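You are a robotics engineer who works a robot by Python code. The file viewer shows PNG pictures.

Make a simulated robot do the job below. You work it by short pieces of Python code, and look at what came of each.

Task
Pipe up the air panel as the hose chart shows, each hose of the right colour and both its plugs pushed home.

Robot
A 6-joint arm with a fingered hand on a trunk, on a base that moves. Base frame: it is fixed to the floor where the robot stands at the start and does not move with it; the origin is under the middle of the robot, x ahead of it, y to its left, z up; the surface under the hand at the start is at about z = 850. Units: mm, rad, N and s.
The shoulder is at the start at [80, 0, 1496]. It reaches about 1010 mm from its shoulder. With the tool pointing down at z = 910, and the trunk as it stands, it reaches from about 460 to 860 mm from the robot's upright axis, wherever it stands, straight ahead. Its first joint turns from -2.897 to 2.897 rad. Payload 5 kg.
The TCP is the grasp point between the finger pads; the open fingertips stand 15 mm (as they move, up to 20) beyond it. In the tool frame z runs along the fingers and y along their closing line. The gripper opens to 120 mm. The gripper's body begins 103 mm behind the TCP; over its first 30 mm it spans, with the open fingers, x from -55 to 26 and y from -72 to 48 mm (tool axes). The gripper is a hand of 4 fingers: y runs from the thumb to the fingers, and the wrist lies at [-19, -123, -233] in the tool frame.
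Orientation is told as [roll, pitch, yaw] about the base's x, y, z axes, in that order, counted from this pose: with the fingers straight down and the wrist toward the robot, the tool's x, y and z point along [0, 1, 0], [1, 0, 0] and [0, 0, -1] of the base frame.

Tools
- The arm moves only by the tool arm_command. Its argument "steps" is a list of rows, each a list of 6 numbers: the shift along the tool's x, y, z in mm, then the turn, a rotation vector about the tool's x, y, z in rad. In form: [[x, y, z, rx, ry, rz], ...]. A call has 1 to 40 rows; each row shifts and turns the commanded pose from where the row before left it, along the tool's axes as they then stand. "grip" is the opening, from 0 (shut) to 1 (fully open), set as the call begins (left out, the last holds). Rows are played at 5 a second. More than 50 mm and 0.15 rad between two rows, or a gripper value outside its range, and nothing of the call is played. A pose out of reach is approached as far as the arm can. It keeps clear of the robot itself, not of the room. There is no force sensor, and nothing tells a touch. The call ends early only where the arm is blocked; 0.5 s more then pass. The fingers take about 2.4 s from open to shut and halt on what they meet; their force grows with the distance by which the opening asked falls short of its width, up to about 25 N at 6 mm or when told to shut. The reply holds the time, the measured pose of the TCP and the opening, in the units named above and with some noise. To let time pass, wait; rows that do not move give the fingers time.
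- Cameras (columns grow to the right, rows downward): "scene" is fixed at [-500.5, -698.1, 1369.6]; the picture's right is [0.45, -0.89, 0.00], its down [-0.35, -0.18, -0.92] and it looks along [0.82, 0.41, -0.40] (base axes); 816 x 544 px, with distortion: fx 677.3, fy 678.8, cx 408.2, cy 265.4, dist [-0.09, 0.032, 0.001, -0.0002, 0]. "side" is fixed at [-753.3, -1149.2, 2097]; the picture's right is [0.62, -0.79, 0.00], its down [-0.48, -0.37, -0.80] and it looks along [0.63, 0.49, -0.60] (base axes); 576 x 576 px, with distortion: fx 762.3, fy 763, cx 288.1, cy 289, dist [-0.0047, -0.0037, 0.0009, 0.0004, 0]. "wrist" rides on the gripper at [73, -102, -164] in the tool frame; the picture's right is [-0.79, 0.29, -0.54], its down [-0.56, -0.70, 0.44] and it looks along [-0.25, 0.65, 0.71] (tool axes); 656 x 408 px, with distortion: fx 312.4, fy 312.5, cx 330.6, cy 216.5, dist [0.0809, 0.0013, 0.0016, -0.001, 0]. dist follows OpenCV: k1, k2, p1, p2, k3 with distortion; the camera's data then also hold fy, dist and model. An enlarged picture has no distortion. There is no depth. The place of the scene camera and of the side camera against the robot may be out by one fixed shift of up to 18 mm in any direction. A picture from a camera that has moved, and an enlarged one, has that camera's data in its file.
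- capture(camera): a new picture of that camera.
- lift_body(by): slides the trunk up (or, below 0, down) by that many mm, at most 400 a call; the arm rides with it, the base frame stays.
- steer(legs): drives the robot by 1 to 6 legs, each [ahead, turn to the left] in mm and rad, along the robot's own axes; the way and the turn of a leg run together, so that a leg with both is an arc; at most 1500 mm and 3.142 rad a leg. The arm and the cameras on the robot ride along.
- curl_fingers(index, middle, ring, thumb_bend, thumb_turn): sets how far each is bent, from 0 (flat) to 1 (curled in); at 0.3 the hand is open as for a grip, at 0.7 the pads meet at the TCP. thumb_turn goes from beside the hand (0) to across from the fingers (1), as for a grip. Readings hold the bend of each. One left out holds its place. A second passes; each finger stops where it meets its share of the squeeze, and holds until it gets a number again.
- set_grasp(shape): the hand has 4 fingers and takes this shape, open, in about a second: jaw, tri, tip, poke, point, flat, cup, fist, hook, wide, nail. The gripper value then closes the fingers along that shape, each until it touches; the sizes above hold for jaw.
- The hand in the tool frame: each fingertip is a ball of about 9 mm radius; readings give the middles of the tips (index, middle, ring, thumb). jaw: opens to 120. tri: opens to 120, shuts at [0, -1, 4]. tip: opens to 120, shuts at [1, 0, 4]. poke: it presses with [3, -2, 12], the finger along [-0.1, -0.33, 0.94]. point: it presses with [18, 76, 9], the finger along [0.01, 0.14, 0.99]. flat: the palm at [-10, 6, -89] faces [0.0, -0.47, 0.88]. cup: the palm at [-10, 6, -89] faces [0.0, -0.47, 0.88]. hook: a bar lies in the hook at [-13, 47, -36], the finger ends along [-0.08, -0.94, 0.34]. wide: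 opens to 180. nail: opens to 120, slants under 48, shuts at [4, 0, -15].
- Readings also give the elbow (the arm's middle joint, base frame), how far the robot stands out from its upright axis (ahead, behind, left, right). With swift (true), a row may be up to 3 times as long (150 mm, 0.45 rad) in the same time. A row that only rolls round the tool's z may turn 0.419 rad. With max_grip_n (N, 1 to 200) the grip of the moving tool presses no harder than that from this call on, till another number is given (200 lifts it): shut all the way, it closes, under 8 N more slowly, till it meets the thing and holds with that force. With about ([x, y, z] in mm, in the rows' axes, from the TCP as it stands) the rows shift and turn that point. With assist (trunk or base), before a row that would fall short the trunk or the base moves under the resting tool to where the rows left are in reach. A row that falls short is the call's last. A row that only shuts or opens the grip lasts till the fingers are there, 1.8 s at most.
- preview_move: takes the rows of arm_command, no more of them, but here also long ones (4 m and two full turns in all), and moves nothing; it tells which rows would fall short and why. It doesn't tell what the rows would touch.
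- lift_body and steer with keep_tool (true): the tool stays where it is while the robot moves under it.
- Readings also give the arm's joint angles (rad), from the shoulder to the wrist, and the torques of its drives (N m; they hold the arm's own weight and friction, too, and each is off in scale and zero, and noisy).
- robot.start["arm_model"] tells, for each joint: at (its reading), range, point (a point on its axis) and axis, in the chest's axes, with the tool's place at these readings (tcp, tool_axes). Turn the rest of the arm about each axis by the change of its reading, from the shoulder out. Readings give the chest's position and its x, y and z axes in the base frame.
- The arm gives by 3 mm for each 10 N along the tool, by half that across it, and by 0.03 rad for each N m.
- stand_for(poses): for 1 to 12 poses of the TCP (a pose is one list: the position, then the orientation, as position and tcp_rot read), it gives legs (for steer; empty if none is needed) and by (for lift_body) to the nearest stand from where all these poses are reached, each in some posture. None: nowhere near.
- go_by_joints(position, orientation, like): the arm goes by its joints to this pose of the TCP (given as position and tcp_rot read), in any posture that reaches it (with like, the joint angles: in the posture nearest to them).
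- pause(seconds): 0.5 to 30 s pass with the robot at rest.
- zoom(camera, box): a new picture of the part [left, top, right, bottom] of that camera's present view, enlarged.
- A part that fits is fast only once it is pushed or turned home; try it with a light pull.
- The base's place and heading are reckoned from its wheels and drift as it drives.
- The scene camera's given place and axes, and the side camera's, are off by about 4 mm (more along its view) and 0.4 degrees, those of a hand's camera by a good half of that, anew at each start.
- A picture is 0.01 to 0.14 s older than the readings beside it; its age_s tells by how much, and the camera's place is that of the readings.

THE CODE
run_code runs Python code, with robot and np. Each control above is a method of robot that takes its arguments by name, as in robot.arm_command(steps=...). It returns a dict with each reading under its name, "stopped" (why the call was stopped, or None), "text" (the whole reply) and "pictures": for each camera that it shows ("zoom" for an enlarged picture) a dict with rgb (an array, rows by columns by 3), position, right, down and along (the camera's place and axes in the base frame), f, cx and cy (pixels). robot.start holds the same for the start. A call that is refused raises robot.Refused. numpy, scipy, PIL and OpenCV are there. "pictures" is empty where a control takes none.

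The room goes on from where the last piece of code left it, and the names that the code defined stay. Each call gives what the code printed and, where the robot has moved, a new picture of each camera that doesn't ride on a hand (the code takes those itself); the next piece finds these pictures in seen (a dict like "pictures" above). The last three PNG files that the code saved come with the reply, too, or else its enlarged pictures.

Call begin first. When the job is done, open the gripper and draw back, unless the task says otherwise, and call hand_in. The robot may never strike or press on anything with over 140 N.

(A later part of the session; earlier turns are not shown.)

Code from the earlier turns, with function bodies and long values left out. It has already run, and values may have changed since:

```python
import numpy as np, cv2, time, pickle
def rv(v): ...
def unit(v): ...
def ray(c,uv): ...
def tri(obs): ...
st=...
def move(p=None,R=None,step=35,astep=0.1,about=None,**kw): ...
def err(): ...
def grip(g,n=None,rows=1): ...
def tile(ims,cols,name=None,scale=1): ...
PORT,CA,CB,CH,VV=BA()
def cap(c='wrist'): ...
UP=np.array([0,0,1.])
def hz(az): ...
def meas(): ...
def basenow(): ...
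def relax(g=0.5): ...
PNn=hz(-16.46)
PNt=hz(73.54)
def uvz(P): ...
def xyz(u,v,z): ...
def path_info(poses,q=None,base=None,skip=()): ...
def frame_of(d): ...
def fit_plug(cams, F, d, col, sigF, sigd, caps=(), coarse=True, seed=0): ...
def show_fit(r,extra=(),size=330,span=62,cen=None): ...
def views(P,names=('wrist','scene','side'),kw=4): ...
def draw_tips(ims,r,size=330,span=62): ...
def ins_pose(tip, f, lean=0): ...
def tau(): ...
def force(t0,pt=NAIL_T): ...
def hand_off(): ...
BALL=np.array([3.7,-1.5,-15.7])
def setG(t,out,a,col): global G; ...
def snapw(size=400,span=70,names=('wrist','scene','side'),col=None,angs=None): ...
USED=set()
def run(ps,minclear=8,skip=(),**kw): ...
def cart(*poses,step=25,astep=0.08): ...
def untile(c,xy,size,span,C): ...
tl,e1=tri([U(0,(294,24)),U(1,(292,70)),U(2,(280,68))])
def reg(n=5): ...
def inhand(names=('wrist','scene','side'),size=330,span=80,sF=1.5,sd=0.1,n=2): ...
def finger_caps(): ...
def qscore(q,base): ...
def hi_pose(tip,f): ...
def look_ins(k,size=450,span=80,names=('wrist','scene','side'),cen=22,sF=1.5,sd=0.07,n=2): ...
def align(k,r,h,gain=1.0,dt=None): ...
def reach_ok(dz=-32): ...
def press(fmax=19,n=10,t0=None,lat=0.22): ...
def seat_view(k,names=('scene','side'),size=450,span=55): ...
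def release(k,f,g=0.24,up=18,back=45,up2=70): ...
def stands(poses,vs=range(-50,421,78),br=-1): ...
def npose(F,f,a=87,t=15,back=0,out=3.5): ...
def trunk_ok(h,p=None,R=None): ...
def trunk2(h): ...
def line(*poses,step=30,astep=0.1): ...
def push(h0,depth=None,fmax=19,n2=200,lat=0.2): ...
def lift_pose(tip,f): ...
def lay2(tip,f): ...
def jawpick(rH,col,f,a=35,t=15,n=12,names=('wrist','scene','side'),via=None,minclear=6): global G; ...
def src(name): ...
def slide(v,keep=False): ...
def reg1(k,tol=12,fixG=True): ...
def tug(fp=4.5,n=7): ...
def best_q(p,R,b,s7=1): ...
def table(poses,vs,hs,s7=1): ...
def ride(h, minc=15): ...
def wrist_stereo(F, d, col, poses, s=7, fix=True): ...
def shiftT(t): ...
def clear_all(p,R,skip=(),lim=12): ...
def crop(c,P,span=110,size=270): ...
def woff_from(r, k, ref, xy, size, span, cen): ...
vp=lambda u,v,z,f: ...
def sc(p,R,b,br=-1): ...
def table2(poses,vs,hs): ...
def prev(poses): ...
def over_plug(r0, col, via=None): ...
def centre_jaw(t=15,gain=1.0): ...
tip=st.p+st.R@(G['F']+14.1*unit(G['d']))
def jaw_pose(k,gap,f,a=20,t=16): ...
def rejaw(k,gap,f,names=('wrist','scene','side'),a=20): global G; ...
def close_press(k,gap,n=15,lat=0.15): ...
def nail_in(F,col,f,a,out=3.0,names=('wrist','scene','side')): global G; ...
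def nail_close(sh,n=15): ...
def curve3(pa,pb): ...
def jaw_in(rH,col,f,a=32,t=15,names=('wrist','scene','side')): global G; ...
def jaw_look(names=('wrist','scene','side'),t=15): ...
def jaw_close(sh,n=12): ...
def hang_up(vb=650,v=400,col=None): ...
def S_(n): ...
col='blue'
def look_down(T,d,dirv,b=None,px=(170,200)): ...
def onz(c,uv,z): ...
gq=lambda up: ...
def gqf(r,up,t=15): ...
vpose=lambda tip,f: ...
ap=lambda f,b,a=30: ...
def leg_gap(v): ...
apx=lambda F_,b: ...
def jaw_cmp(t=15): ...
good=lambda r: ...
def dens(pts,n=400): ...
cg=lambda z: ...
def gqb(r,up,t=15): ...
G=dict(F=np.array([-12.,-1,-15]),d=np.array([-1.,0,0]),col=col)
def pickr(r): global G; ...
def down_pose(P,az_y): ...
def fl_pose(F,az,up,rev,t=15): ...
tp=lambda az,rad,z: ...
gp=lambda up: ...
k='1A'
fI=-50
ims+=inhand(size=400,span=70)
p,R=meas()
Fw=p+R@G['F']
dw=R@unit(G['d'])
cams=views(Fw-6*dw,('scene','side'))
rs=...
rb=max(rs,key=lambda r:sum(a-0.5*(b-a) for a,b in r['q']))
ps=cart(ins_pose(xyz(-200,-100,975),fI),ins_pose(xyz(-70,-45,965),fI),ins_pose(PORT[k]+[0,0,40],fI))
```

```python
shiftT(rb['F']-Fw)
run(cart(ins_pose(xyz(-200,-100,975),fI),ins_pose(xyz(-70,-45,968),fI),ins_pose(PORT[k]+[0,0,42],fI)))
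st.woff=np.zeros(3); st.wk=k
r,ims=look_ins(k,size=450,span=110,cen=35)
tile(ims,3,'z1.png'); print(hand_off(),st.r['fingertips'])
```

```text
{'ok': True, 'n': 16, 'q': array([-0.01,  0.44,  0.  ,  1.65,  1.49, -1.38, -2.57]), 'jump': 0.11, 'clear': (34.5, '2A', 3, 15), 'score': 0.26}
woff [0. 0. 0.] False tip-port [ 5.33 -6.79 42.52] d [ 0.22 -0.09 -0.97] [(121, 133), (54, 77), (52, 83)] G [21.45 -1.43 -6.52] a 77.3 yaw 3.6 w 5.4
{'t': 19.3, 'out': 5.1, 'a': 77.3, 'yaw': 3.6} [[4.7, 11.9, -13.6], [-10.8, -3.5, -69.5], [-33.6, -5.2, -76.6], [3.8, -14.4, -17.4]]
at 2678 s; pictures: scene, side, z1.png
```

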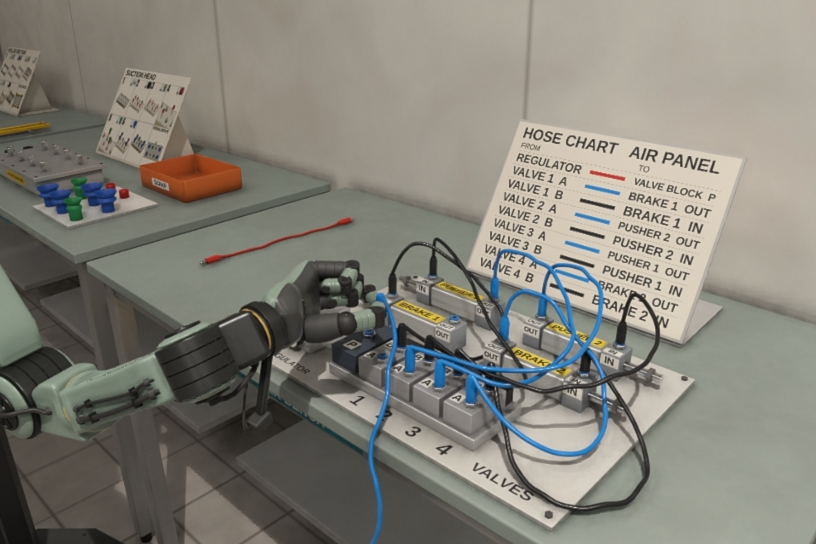

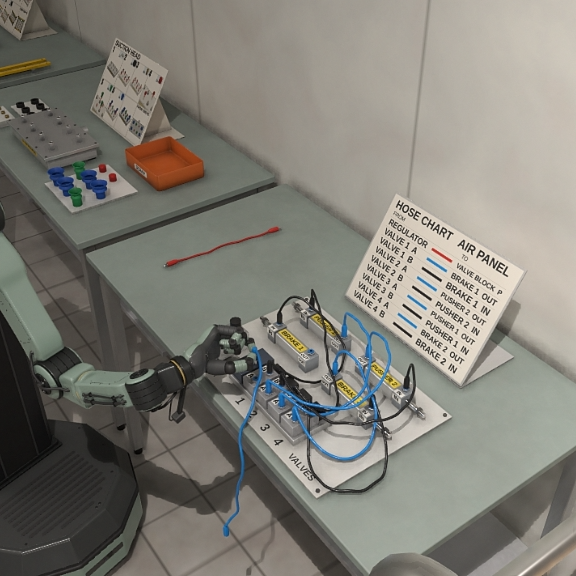

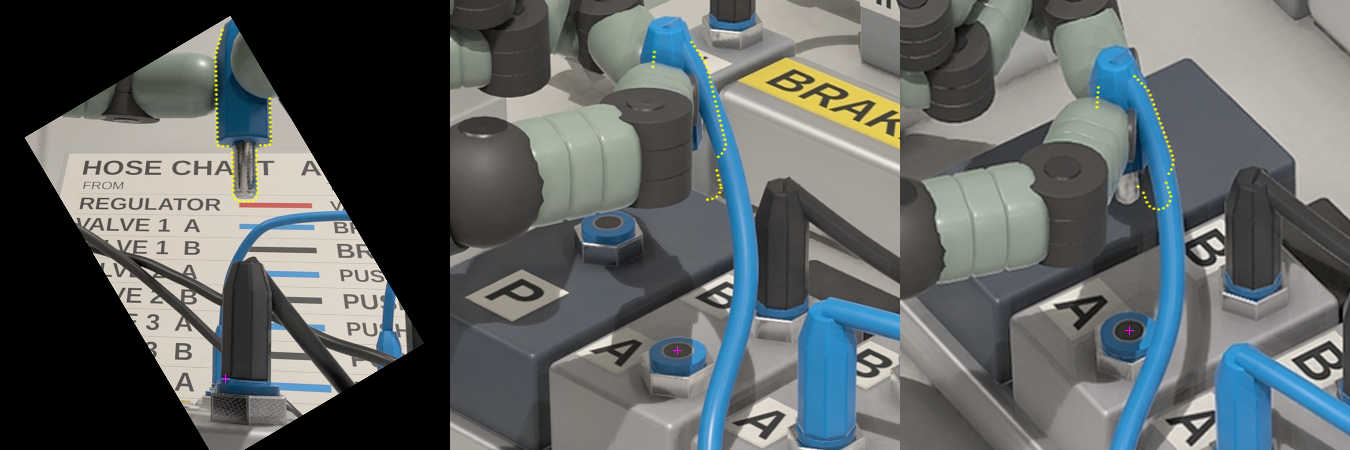

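```python
S_('untile'); S_('tri')
C=PORT[k]+[0,0,35]; cw,cs,cd=r['cams']
ut=lambda c,xy:untile(c,xy,450,110,C)
rr=ray(cw,ut(cw,(248,380))); e=PORT[k]-cw['position']; off=e-(e@rr)*rr; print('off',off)
cw['position']=cw['position']+off; st.woff=st.woff+off
tip=tri([cw,cd],[ut(cw,(245,198)),ut(cd,(229,198))]); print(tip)
tl=tri([cs,cd],[ut(cs,(216,24)),ut(cd,(214,56))]); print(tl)
```

```text
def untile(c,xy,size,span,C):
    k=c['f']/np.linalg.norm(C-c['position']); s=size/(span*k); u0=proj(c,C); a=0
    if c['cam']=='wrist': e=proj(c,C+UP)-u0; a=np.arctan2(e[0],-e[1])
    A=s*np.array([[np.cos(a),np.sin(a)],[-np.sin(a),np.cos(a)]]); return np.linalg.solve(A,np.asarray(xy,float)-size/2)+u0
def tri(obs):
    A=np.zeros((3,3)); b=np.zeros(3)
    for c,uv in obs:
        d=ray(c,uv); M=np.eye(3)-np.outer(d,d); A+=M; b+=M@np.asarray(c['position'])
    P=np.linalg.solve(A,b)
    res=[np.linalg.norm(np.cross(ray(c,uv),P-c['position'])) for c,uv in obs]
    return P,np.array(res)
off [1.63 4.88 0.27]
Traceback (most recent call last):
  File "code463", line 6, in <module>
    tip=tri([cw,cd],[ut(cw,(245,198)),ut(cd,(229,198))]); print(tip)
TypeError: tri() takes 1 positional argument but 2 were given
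at 2678 s; pictures: none, as the robot has not moved
```

```python
tip,res=tri([(cw,ut(cw,(245,198))),(cd,ut(cd,(229,198)))]); print(tip-PORT[k],res)
tl,res=tri([(cs,ut(cs,(216,24))),(cd,ut(cd,(214,56)))]); print(tl-PORT[k],res, unit(tip-tl))
rs=[fit_plug([cw,cs,cd],tip-14.1*(-UP),-UP,col,np.eye(3)*0.6,frame_of(-UP)[:,:2]*0.02,finger_caps(),seed=j) for j in range(3)]
for r_ in rs: print(r_['tip']-PORT[k],r_['d'],r_['q'])
p,R=meas(); print(R.T@(rs[0]['F']-p),R.T@rs[0]['d'])
tile(show_fit(rs[0],[PORT[k]],size=450,span=110,cen=C),3,'z1.png')
```

```text
[-0.22 -3.2  43.29] [2.2 2.2]
[-0.06  1.48 88.87] [0.07 0.07] [-0.   -0.1  -0.99]
[-0.09  0.63 44.12] [ 0.01 -0.   -1.  ] [(98, 120), (34, 44), (47, 66)]
[-0.11  0.61 44.11] [ 0.01 -0.   -1.  ] [(99, 121), (34, 44), (47, 67)]
[ 0.79  0.21 43.79] [ 0.03 -0.02 -1.  ] [(100, 120), (34, 43), (52, 73)]
[ 19.6    0.79 -12.82] [ 1.   -0.05  0.02]
at 2678 s; pictures: z1.png
```

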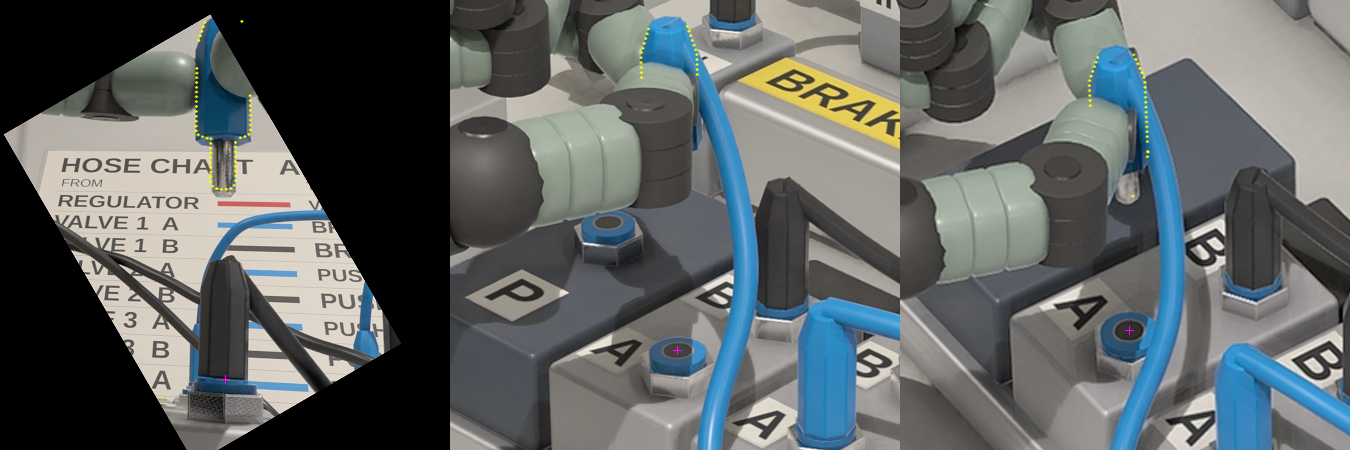

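```python
r=rs[0]; G['F']=R.T@(r['F']-p); G['d']=R.T@r['d']
def look_t(k,size=450,span=70,cen=18,sF=0.6,sd=0.02,names=('wrist','scene','side')):
    p,R=meas(); F=p+R@G['F']; d=R@unit(G['d']); cams=views(PORT[k]+[0,0,cen],names)
    if names[0]=='wrist': cams[0]['position']=cams[0]['position']+st.woff
    rs=[fit_plug(cams,F,d,G['col'],np.eye(3)*sF,frame_of(d)[:,:2]*sd,finger_caps(),seed=j) for j in range(3)]; r=max(rs,key=lambda r:sum(a-0.5*(b-a) for a,b in r['q']))
    G['F']=R.T@(r['F']-p); G['d']=R.T@r['d']
    print('tip-port',r['tip']-PORT[k],'d',r['d'],r['q'],'G',G['F'],'w',st.r['gripper_width'])
    return r,show_fit(r,[PORT[k]],size=size,span=span,cen=PORT[k]+[0,0,cen])
align(k,r,12)
r,ims=look_t(k)
tile(ims,3,'z1.png'); print(st.r['fingertips'])
```

```text
tip-port [ 2.17  2.08 11.08] d [-0.01 -0.01 -1.  ] [(104, 121), (34, 43), (35, 53)] G [ 20.45   2.26 -13.54] w 5.4
[[4.7, 11.9, -13.6], [-10.8, -3.5, -69.5], [-33.6, -5.2, -76.6], [3.6, -13.0, -16.0]]
at 2680 s; pictures: scene, side, z1.png
```

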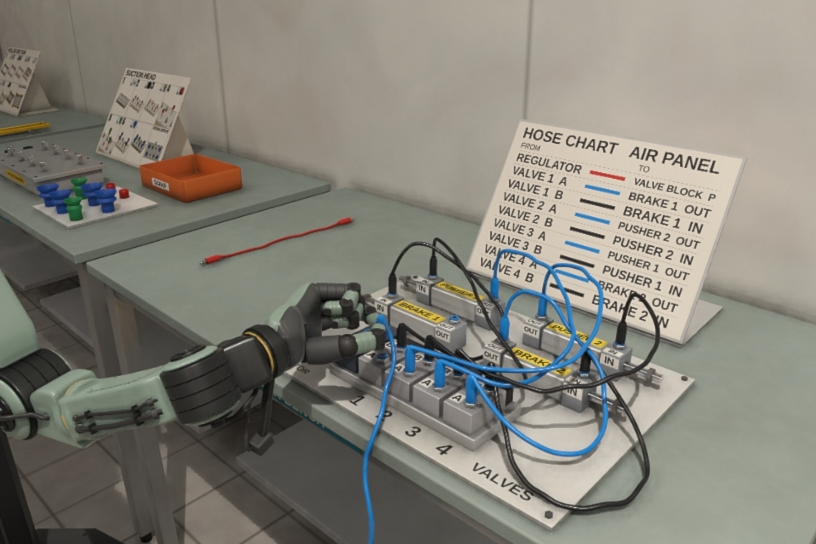

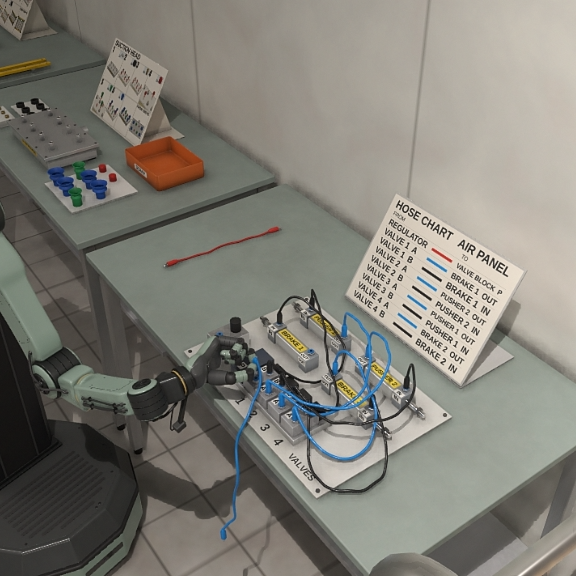

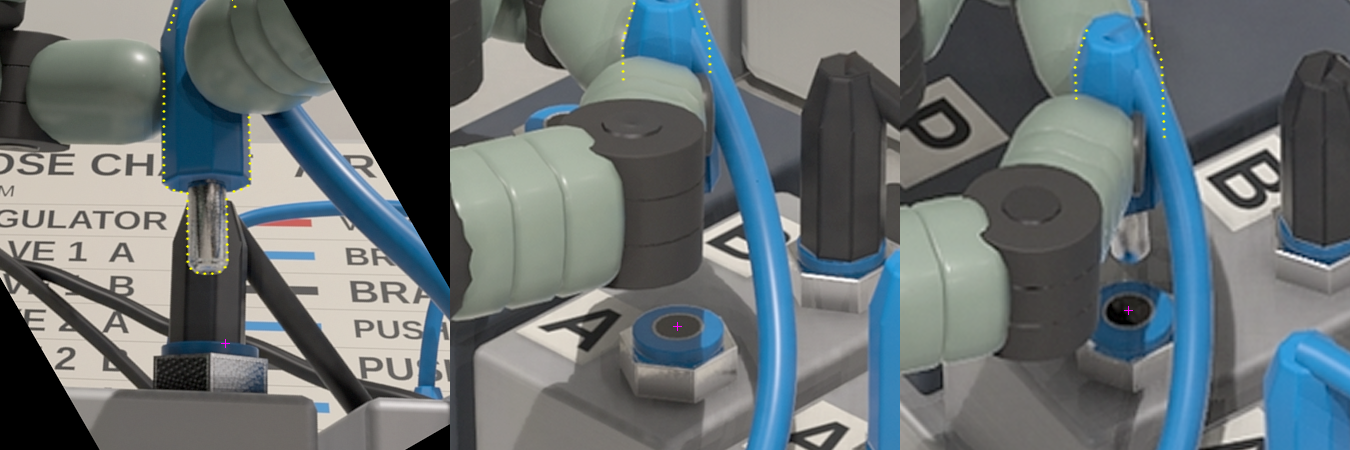

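```python
C=PORT[k]+[0,0,18]; cw,cs,cd=r['cams']
ut=lambda c,xy:untile(c,xy,450,70,C)
rr=ray(cw,ut(cw,(210,342))); e=PORT[k]-cw['position']; off=e-(e@rr)*rr; print('off',off)
cw['position']=cw['position']+off; st.woff=st.woff+off
tip,res=tri([(cw,ut(cw,(208,271))),(cd,ut(cd,(231,254)))]); print(tip-PORT[k],res)
r['tip']=tip; r['d']=-UP
p,R=meas(); G['F']=R.T@(tip+[0,0,14.1]-p); G['d']=R.T@(-UP)
align(k,r,3.5)
r,ims=look_t(k,sF=0.4,sd=0.015)
tile(ims,3,'z1.png'); print(st.r['fingertips'])
```

```text
off [-0.69 -2.09 -0.04]
[ 2.04  1.33 10.55] [0.85 0.85]
tip-port [-1.53 -2.38  3.07] d [-0.01 -0.03 -1.  ] [(121, 124), (22, 36), (38, 69)] G [ 21.6   -0.02 -12.66] w 5.4
[[4.7, 11.9, -13.6], [-10.8, -3.5, -69.5], [-33.6, -5.2, -76.6], [3.6, -13.0, -16.0]]
at 2681 s; pictures: scene, side, z1.png
```

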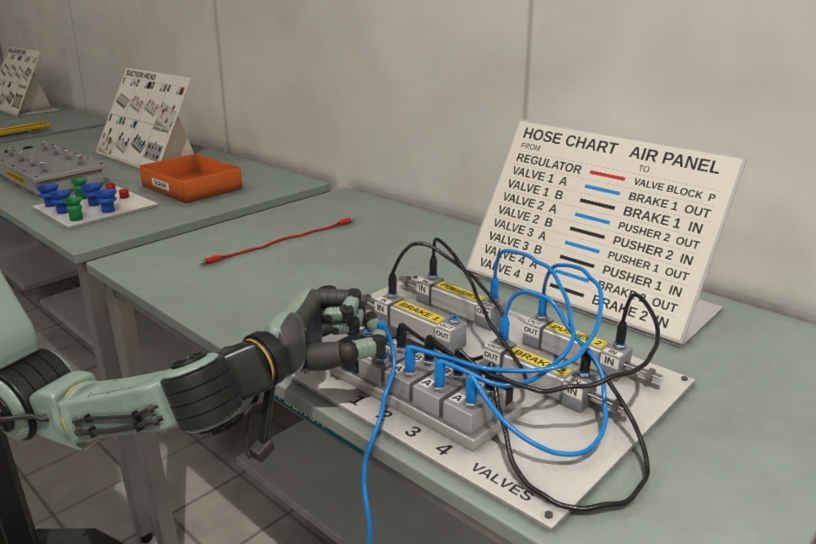

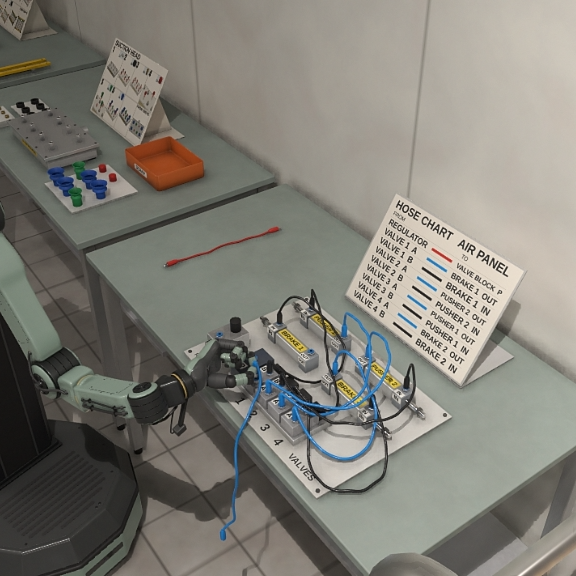

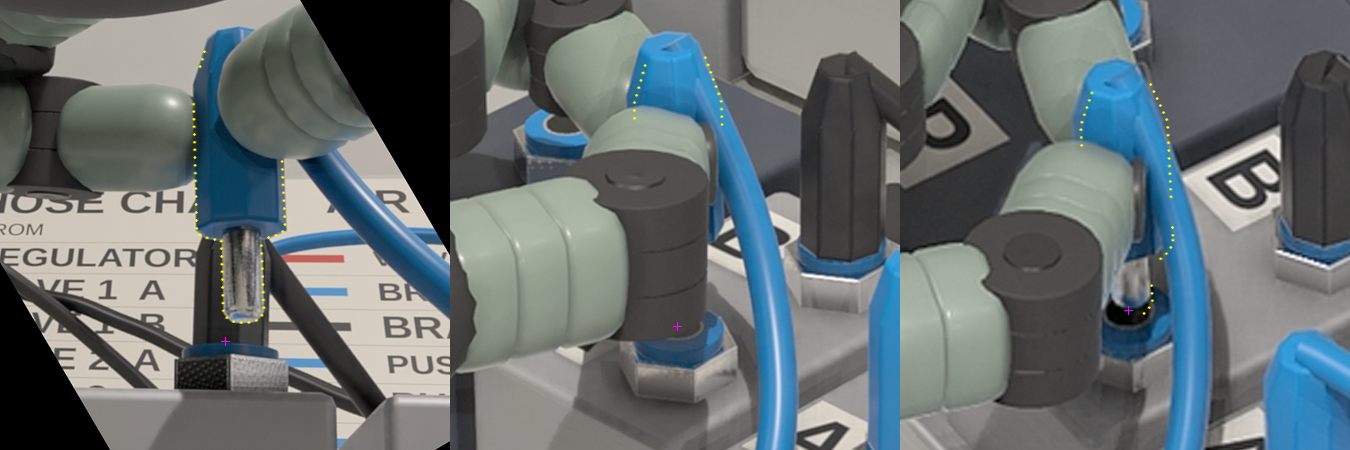

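```python
r['tip']=PORT[k]-0.7*PNn-1.8*PNt+[0,0,3.2]; r['d']=unit(0.012*PNn-0.035*PNt-UP)
p,R=meas(); G['F']=R.T@(r['tip']-14.1*r['d']-p); G['d']=R.T@r['d']
align(k,r,2.5)
def peek(k,size=450,span=70,cen=18,names=('wrist','scene','side')):
    cams=views(PORT[k]+[0,0,cen],names)
    if names[0]=='wrist': cams[0]['position']=cams[0]['position']+st.woff
    rr=dict(F=PORT[k]+[0,0,500.],d=-UP,cams=cams,caps=())
    return cams,show_fit(rr,[PORT[k],PORT[k]+[0,0,47.5]],size=size,span=span,cen=PORT[k]+[0,0,cen])
cams,ims=peek(k); tile(ims,3,'z1.png')
```

```text
at 2682 s; pictures: scene, side, z1.png
```

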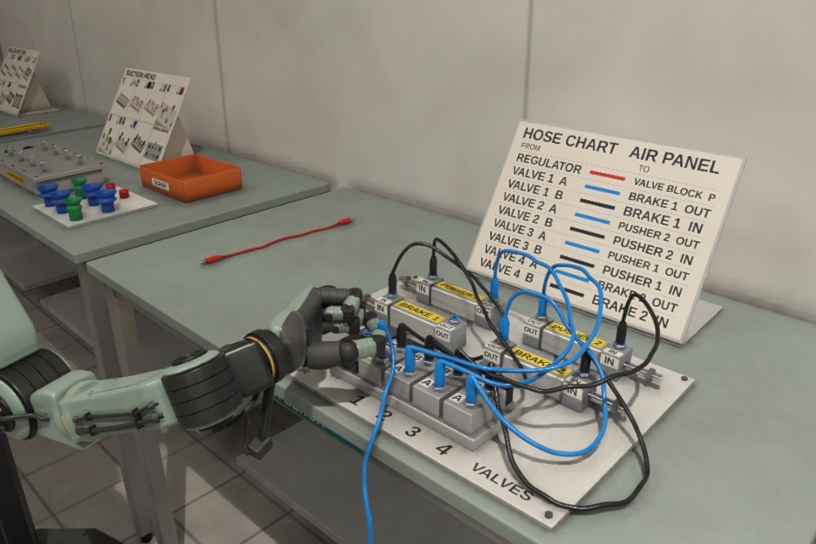

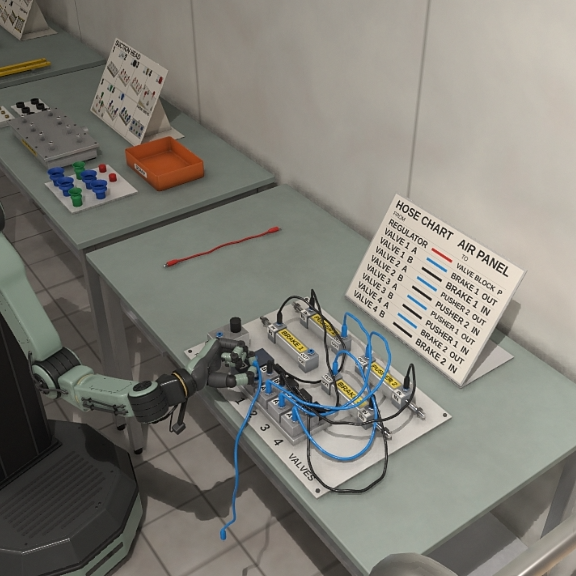

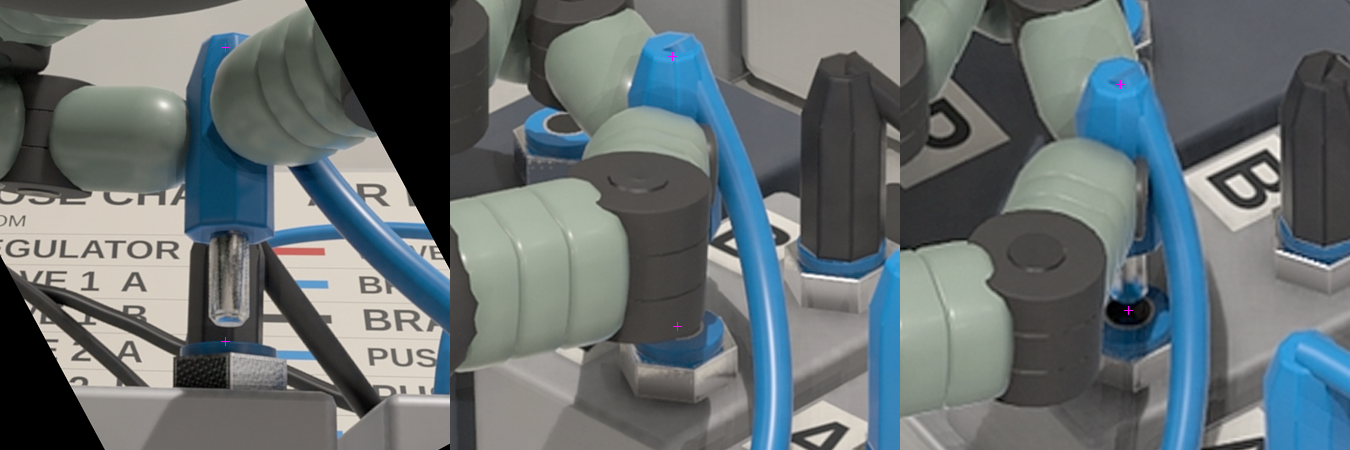

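```python
ok=push(2.6,lat=0); print(ok)
cams,ims=peek(k); tile(ims,3,'z1.png'); print(st.r['fingertips'])
```

```text
-0.2:0(0,0) 0.3:-0(0,0) 3.1:1(-0,1) 4.5:2(1,-0) 6.3:3(0,0) 6.7:5(-0,1) 8.8:4(-0,1) 9.7:6(-0,1) 11.6:8(-0,2) 12.2:10(0,3) 12.3:12(1,3) w 3.2
False
[[5.1, 11.7, -13.1], [-10.8, -3.5, -69.7], [-33.6, -5.2, -76.6], [-0.1, -12.1, -17.3]]
at 2689 s; pictures: scene, side, z1.png
```

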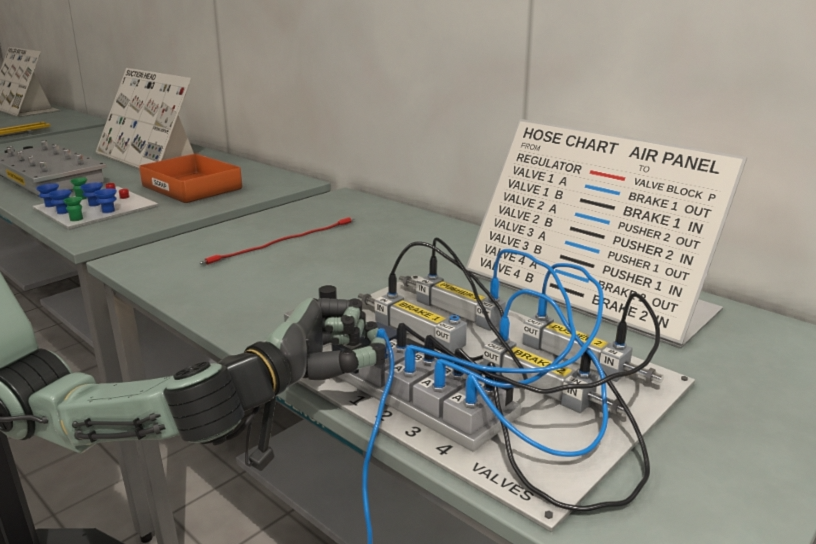

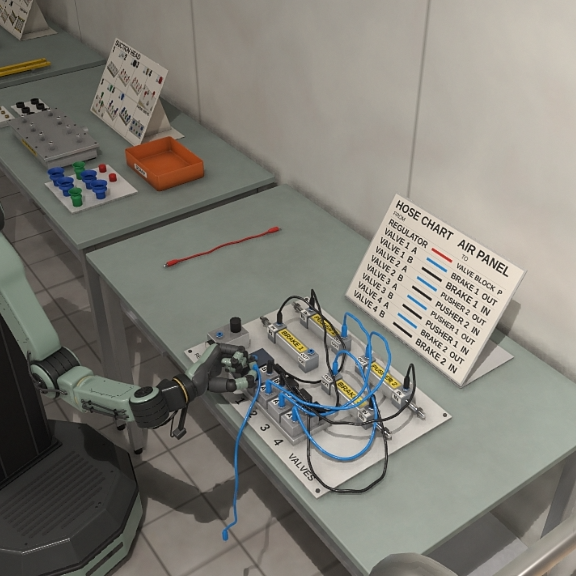

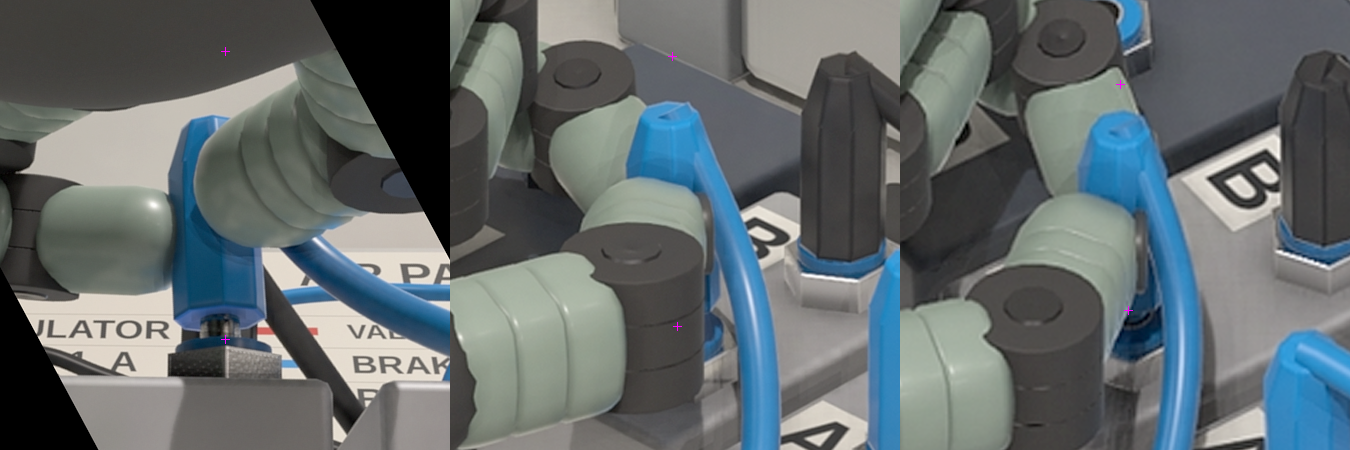

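```python
S_('press'); S_('force'); S_('err'); S_('relax')
print(err(), force(st.t0,G['F']-14*unit(G['d'])), st.r['gripper_width'])
```

```text
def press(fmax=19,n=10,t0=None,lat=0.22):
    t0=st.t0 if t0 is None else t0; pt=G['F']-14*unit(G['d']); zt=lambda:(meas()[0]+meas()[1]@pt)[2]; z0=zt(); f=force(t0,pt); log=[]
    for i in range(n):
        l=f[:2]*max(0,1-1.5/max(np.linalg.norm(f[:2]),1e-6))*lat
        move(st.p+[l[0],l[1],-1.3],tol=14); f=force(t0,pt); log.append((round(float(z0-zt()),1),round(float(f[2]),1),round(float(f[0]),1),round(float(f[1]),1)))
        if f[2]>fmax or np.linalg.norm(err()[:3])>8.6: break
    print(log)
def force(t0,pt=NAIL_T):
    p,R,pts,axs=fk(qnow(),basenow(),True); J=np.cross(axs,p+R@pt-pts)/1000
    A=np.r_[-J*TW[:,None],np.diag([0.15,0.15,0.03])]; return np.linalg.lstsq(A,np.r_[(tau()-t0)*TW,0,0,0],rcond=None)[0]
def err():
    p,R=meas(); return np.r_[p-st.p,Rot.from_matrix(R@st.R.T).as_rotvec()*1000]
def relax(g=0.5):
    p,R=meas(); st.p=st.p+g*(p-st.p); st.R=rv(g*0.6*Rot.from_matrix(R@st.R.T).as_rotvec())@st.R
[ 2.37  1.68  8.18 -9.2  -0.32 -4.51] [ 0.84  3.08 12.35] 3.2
at 2689 s; pictures: none, as the robot has not moved
```

```python
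def press2(fmax=19,n=8,emax=11.5,lat=0.25,dz=1.1):
    t0=st.t0; pt=G['F']-14*unit(G['d']); zt=lambda:(meas()[0]+meas()[1]@pt)[2]; z0=zt(); f=force(t0,pt); log=[]
    for i in range(n):
        l=f[:2]*max(0,1-1.2/max(np.linalg.norm(f[:2]),1e-6))*lat
        move(st.p+[l[0],l[1],-dz],tol=16); f=force(t0,pt); log.append((round(float(z0-zt()),1),round(float(f[2]),1),round(float(f[0]),1),round(float(f[1]),1),round(float(err()[2]),1)))
        if f[2]>fmax or np.linalg.norm(err()[:3])>emax: break
    print(log)
press2()
cams,ims=peek(k); tile(ims,3,'z1.png'); print(st.r['fingertips'],st.r['gripper_width'])
```

```text
[(1.9, 13.0, -0.2, 1.6, 7.4), (1.9, 14.3, -0.4, 2.1, 8.5), (2.3, 15.0, -0.5, 1.0, 9.2), (4.1, 16.3, -0.3, 0.9, 8.5), (4.3, 17.0, -0.0, 0.7, 9.4), (6.0, 16.4, -0.0, 0.4, 8.8), (6.0, 16.8, -0.3, 0.6, 9.9), (6.3, 17.3, -0.2, 0.6, 10.7)]
[[5.1, 11.7, -13.1], [-10.8, -3.5, -69.7], [-33.6, -5.2, -76.6], [-2.1, -11.2, -17.1]] 2.2
at 2693 s; pictures: scene, side, z1.png
```

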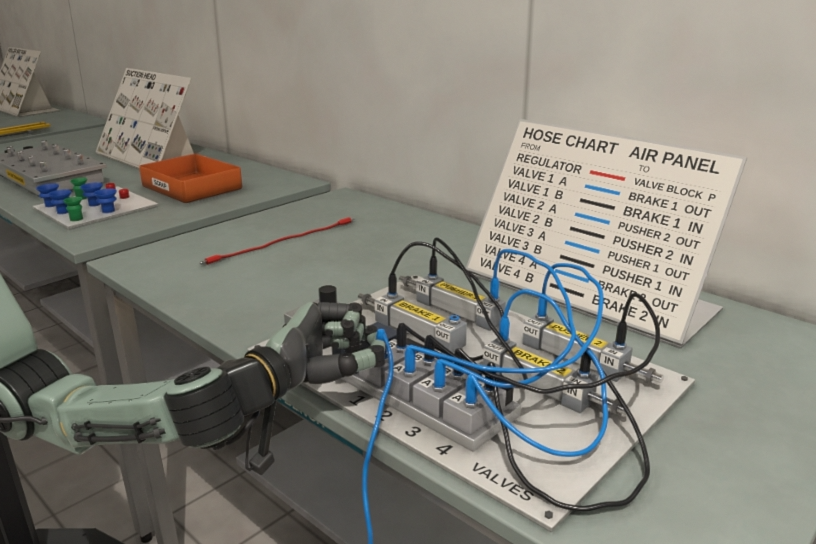

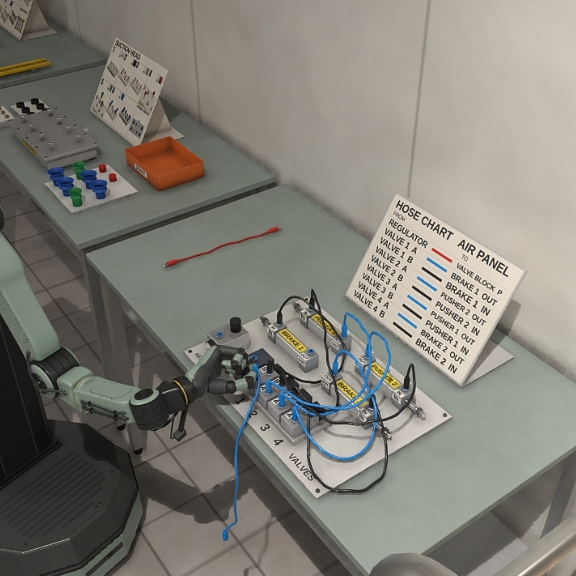

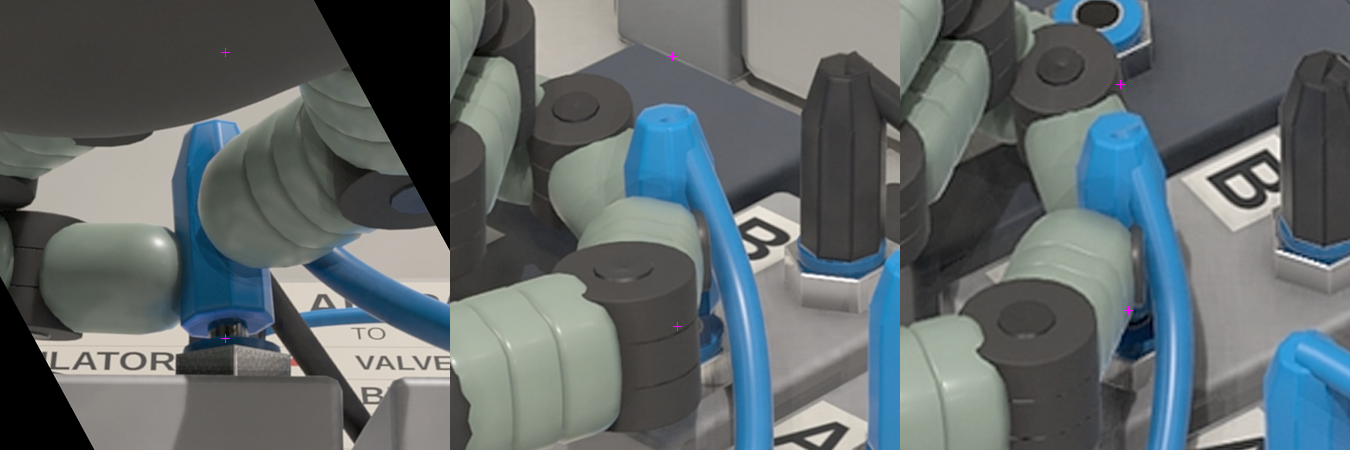

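```python
e=err()[:3]; move(st.p+e*0.85,tol=16); grip(0.15,n=200,rows=5); relax(0.7)
print(err(), st.r['fingertips'])
def npose_r(k,gap,f,t=17,out=2.2,roll=0,a=90):
    F=PORT[k]+[0,0,gap]; p,R=npose(F,f,a,t,90) if False else (None,None)
    ar=np.radians(a); z=hz(f)*np.sin(ar)-UP*np.cos(ar); x=unit(-UP-(-UP@z)*z); R=np.c_[x,np.cross(z,x),z]@rv([0,0,np.radians(roll)])
    c=np.array([3.7,-1.0,-15.2+out])
    return F+[0,0,t]-R@c,R
S_('npose'); S_('nail_in'); S_('nail_close'); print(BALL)
for roll in (0,5,8,11):
    print(roll,clear_all(*npose_r(k,0,fI,16,roll=roll),skip=('1A',),lim=14),sc(*npose_r(k,0,fI,16,roll=roll),basenow()))
cams,ims=peek(k); tile(ims,3,'z1.png')
```

```text
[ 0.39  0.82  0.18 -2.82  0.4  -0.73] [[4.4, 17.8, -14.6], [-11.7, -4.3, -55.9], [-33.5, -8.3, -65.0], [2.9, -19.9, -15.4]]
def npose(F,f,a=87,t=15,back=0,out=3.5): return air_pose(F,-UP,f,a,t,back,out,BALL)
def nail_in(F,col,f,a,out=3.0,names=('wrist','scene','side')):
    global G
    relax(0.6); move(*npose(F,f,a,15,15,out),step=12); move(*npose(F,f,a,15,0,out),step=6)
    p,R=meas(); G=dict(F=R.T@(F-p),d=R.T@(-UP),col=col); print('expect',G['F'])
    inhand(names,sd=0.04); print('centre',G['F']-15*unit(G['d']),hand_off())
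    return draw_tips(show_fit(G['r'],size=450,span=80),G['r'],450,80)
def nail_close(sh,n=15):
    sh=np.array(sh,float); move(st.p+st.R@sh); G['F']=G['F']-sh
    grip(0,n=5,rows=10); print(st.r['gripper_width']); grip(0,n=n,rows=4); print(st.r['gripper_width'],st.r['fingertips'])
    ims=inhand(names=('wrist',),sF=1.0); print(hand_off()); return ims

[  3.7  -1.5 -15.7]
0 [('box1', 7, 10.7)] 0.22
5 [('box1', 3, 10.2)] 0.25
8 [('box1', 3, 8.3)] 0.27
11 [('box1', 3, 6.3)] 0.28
at 2696 s; pictures: scene, side, z1.png
```

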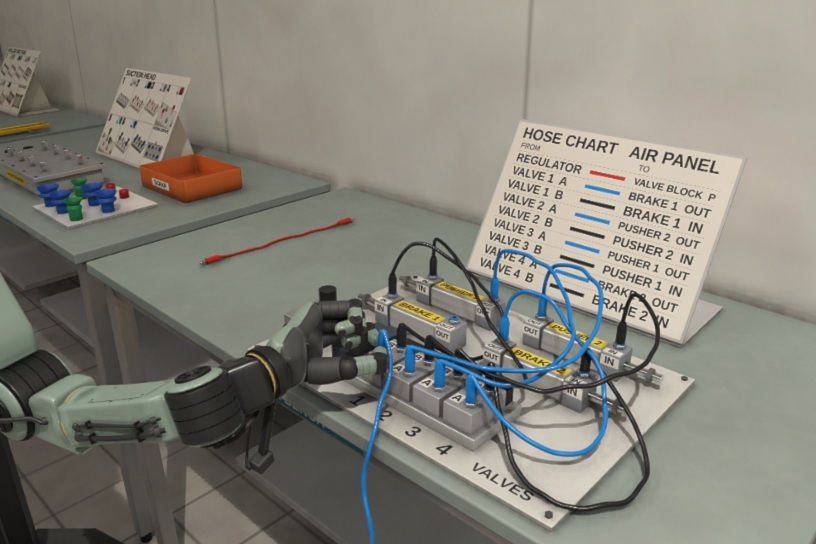

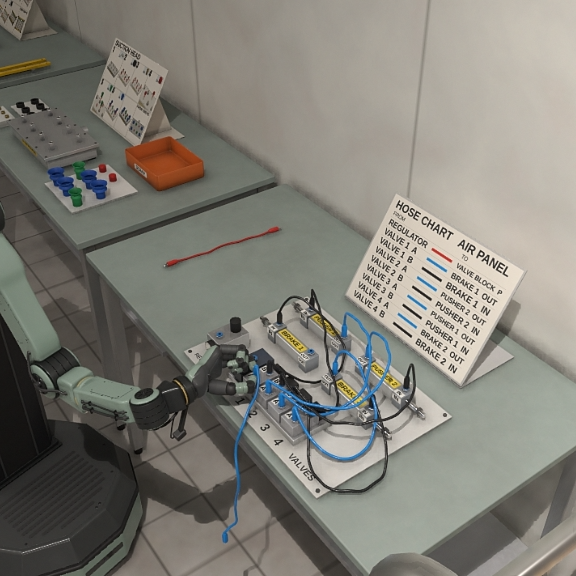

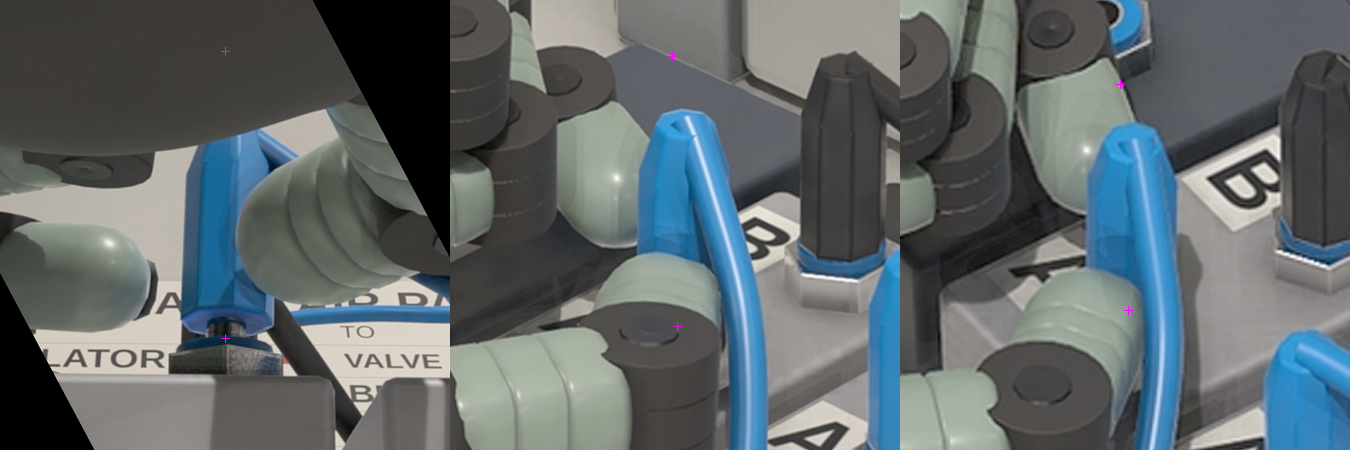

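```python
p,R=meas(); Cc=np.array([3.7,-1.5,-13.5])
print('axis in tool',R.T@(PORT[k]+[0,0,10]-p), R)
R2=st.R@rv([0,0,np.radians(7)]); p2=st.p+st.R@Cc+[0,0,10]-R2@Cc
move(p2,R2,step=5,astep=0.04,about=Cc)
p,R=meas(); G['F']=R.T@(PORT[k]+[0,0,2.5]-p); G['d']=R.T@(-UP)
print('expect',G['F']-18*unit(G['d']))
ims=inhand(names=('wrist',),sF=1.5,sd=0.03,size=450,span=70); print(G['F']-18*unit(G['d']),hand_off())
cams,im2=peek(k); tile(im2+draw_tips(ims,G['r'],450,70),4,'z1.png')
```

```text
axis in tool [  5.36  -2.32 -12.98] [[ 0.02  0.77  0.64]
 [ 0.07  0.64 -0.77]
 [-1.    0.06 -0.04]]
expect [  5.54  -0.46 -14.  ]
G [ 23.44  -7.04 -11.95] a 87.5 yaw -11.6 [(93, 131)] w 19.0
[  5.82  -3.42 -12.71] {'t': 19.5, 'out': 2.9, 'a': 87.5, 'yaw': -11.6}
at 2698 s; pictures: scene, side, z1.png
```

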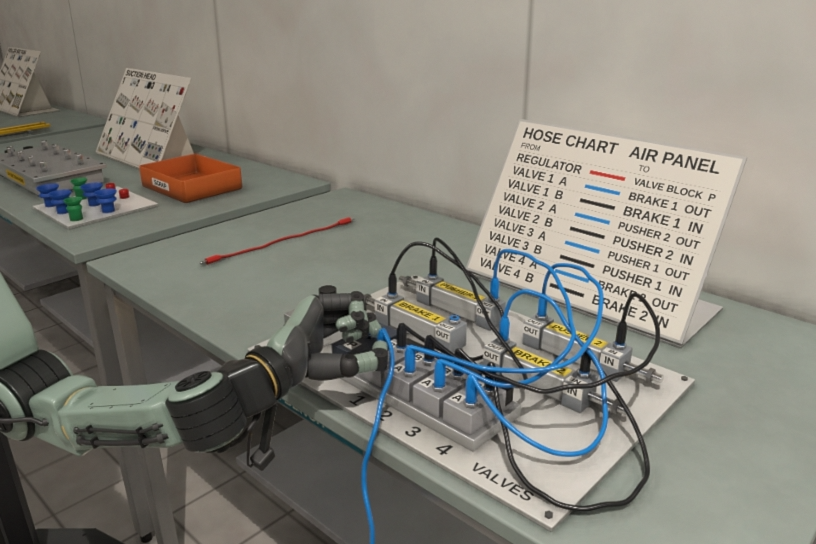

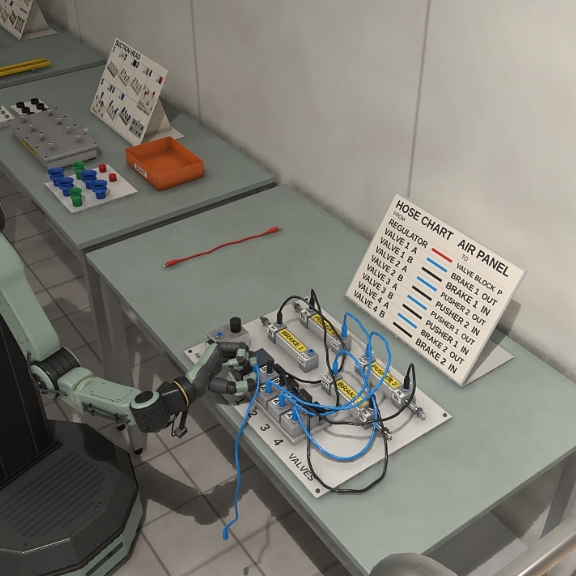

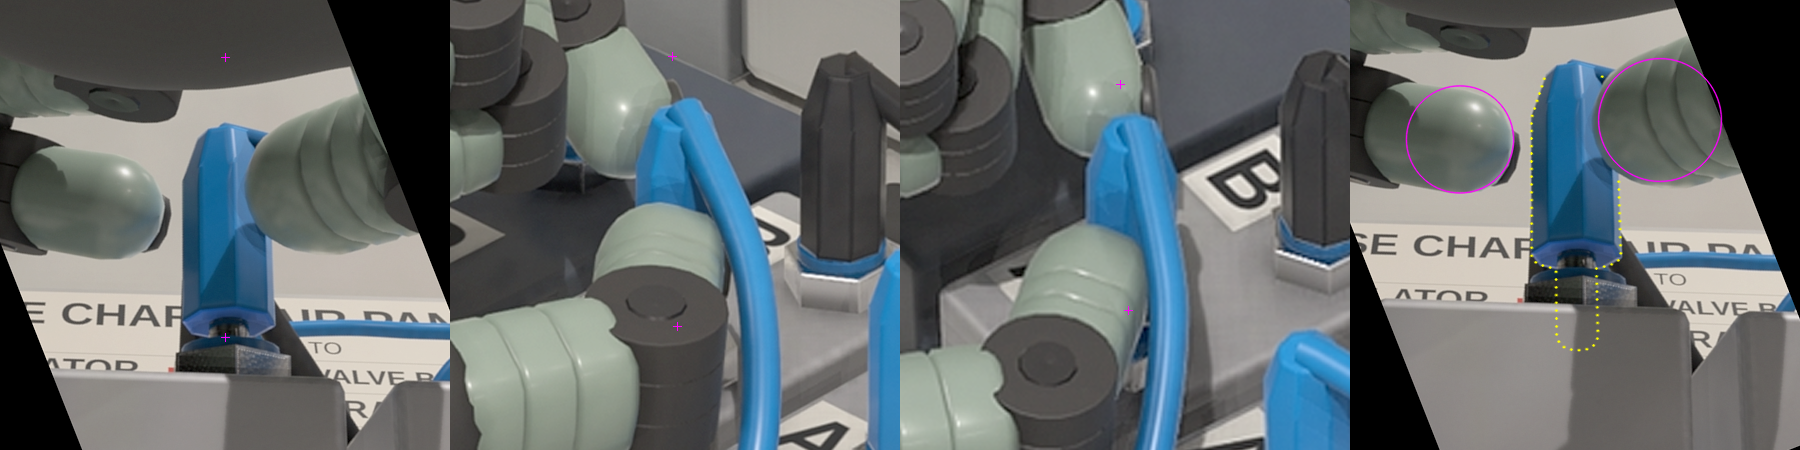

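```python
sh=np.array([0.5,-1.5,0.3]); move(st.p+st.R@sh); G['F']=G['F']-sh
st.t0=tau()
grip(0,n=5,rows=8); print(st.r['gripper_width']); grip(0,n=200,rows=3); print(st.r['gripper_width'],st.r['fingertips'],force(st.t0))
press2(fmax=18,n=10,emax=11,dz=1.5)
cams,ims=peek(k); tile(ims,3,'z1.png'); print(st.r['fingertips'],st.r['gripper_width'])
```

```text
8.0
4.0 [[5.9, 10.9, -13.9], [-10.8, -2.9, -68.3], [-32.8, -5.0, -76.4], [2.2, -14.3, -16.9]] [-2.35 -1.12 -1.4 ]
[(0.1, 2.8, -2.1, -0.4, 1.3), (0.3, 4.7, -2.1, -0.4, 2.6), (0.4, 5.7, -2.2, 0.1, 4.1), (0.7, 7.6, -1.3, 0.7, 5.3), (2.3, 8.9, 0.2, 0.3, 5.2), (4.4, 10.5, -1.7, 1.1, 4.6), (3.5, 11.1, -1.4, 1.8, 7.0), (6.4, 13.1, -1.4, 1.0, 5.6), (7.2, 10.1, -1.0, 1.4, 6.3), (8.7, 11.6, -0.9, 1.0, 6.3)]
[[4.8, 11.3, -14.0], [-10.8, -2.9, -68.3], [-32.8, -5.0, -78.7], [-1.0, -11.6, -15.7]] 1.8
at 2708 s; pictures: scene, side, z1.png
```

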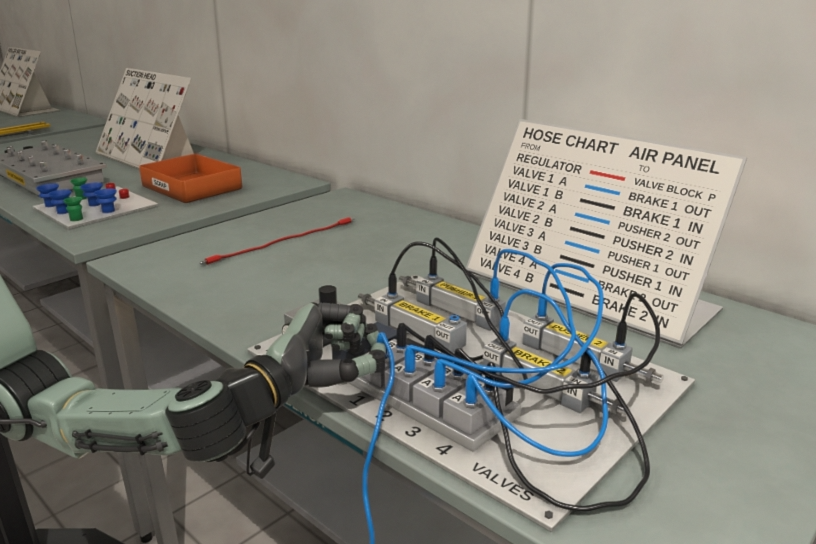

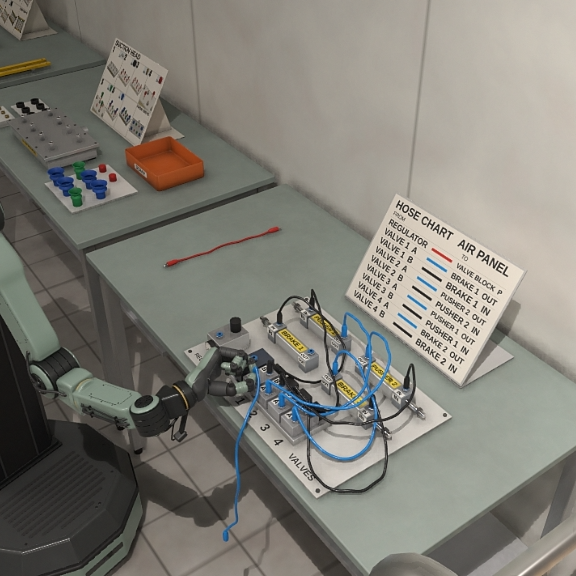

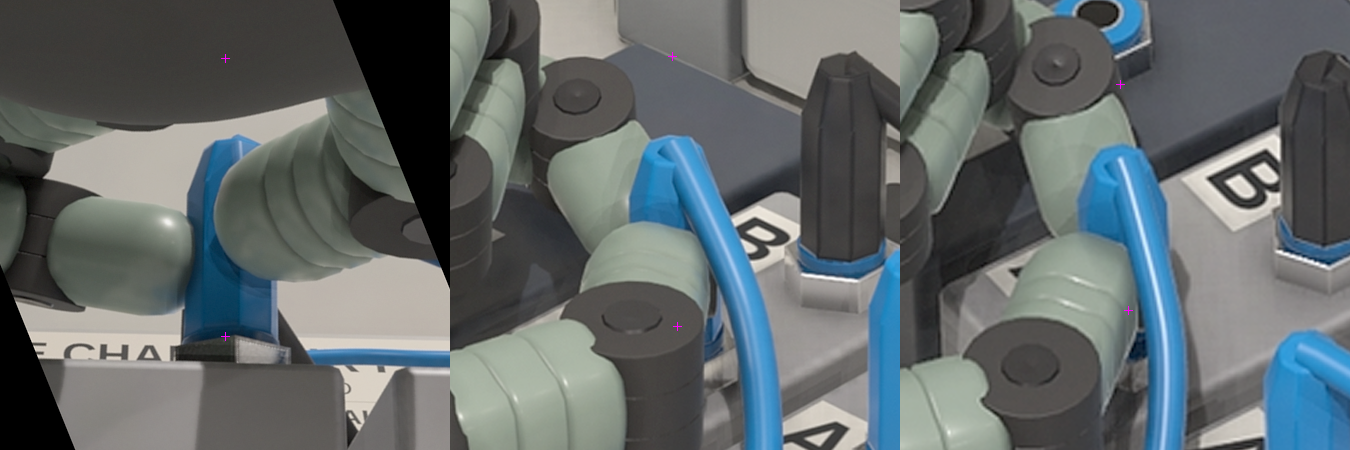

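```python
press2(fmax=14,n=2,emax=10,dz=1.2)
tug()
cams,ims=peek(k)
e=err()[:3]; move(st.p+e*0.8,tol=14); grip(0.13,n=200,rows=5); relax(0.7)
move(st.p+[0,0,2]-hz(fI)*15,step=8); move(st.p+[0,0,6]-hz(fI)*30,step=12); move(st.p+[0,0,60]-hz(fI)*10,step=25); USED.add(k)
tile(ims+seat_view(k),3,'z1.png')
```

```text
[(0.2, 13.4, -1.8, 2.2, 7.3), (0.2, 14.8, -0.2, 0.6, 8.5)]
tug 0.6:3.1 0.1:1.5 0.4:-0.4 1.2:-4.6
at 2717 s; pictures: scene, side, z1.png
```

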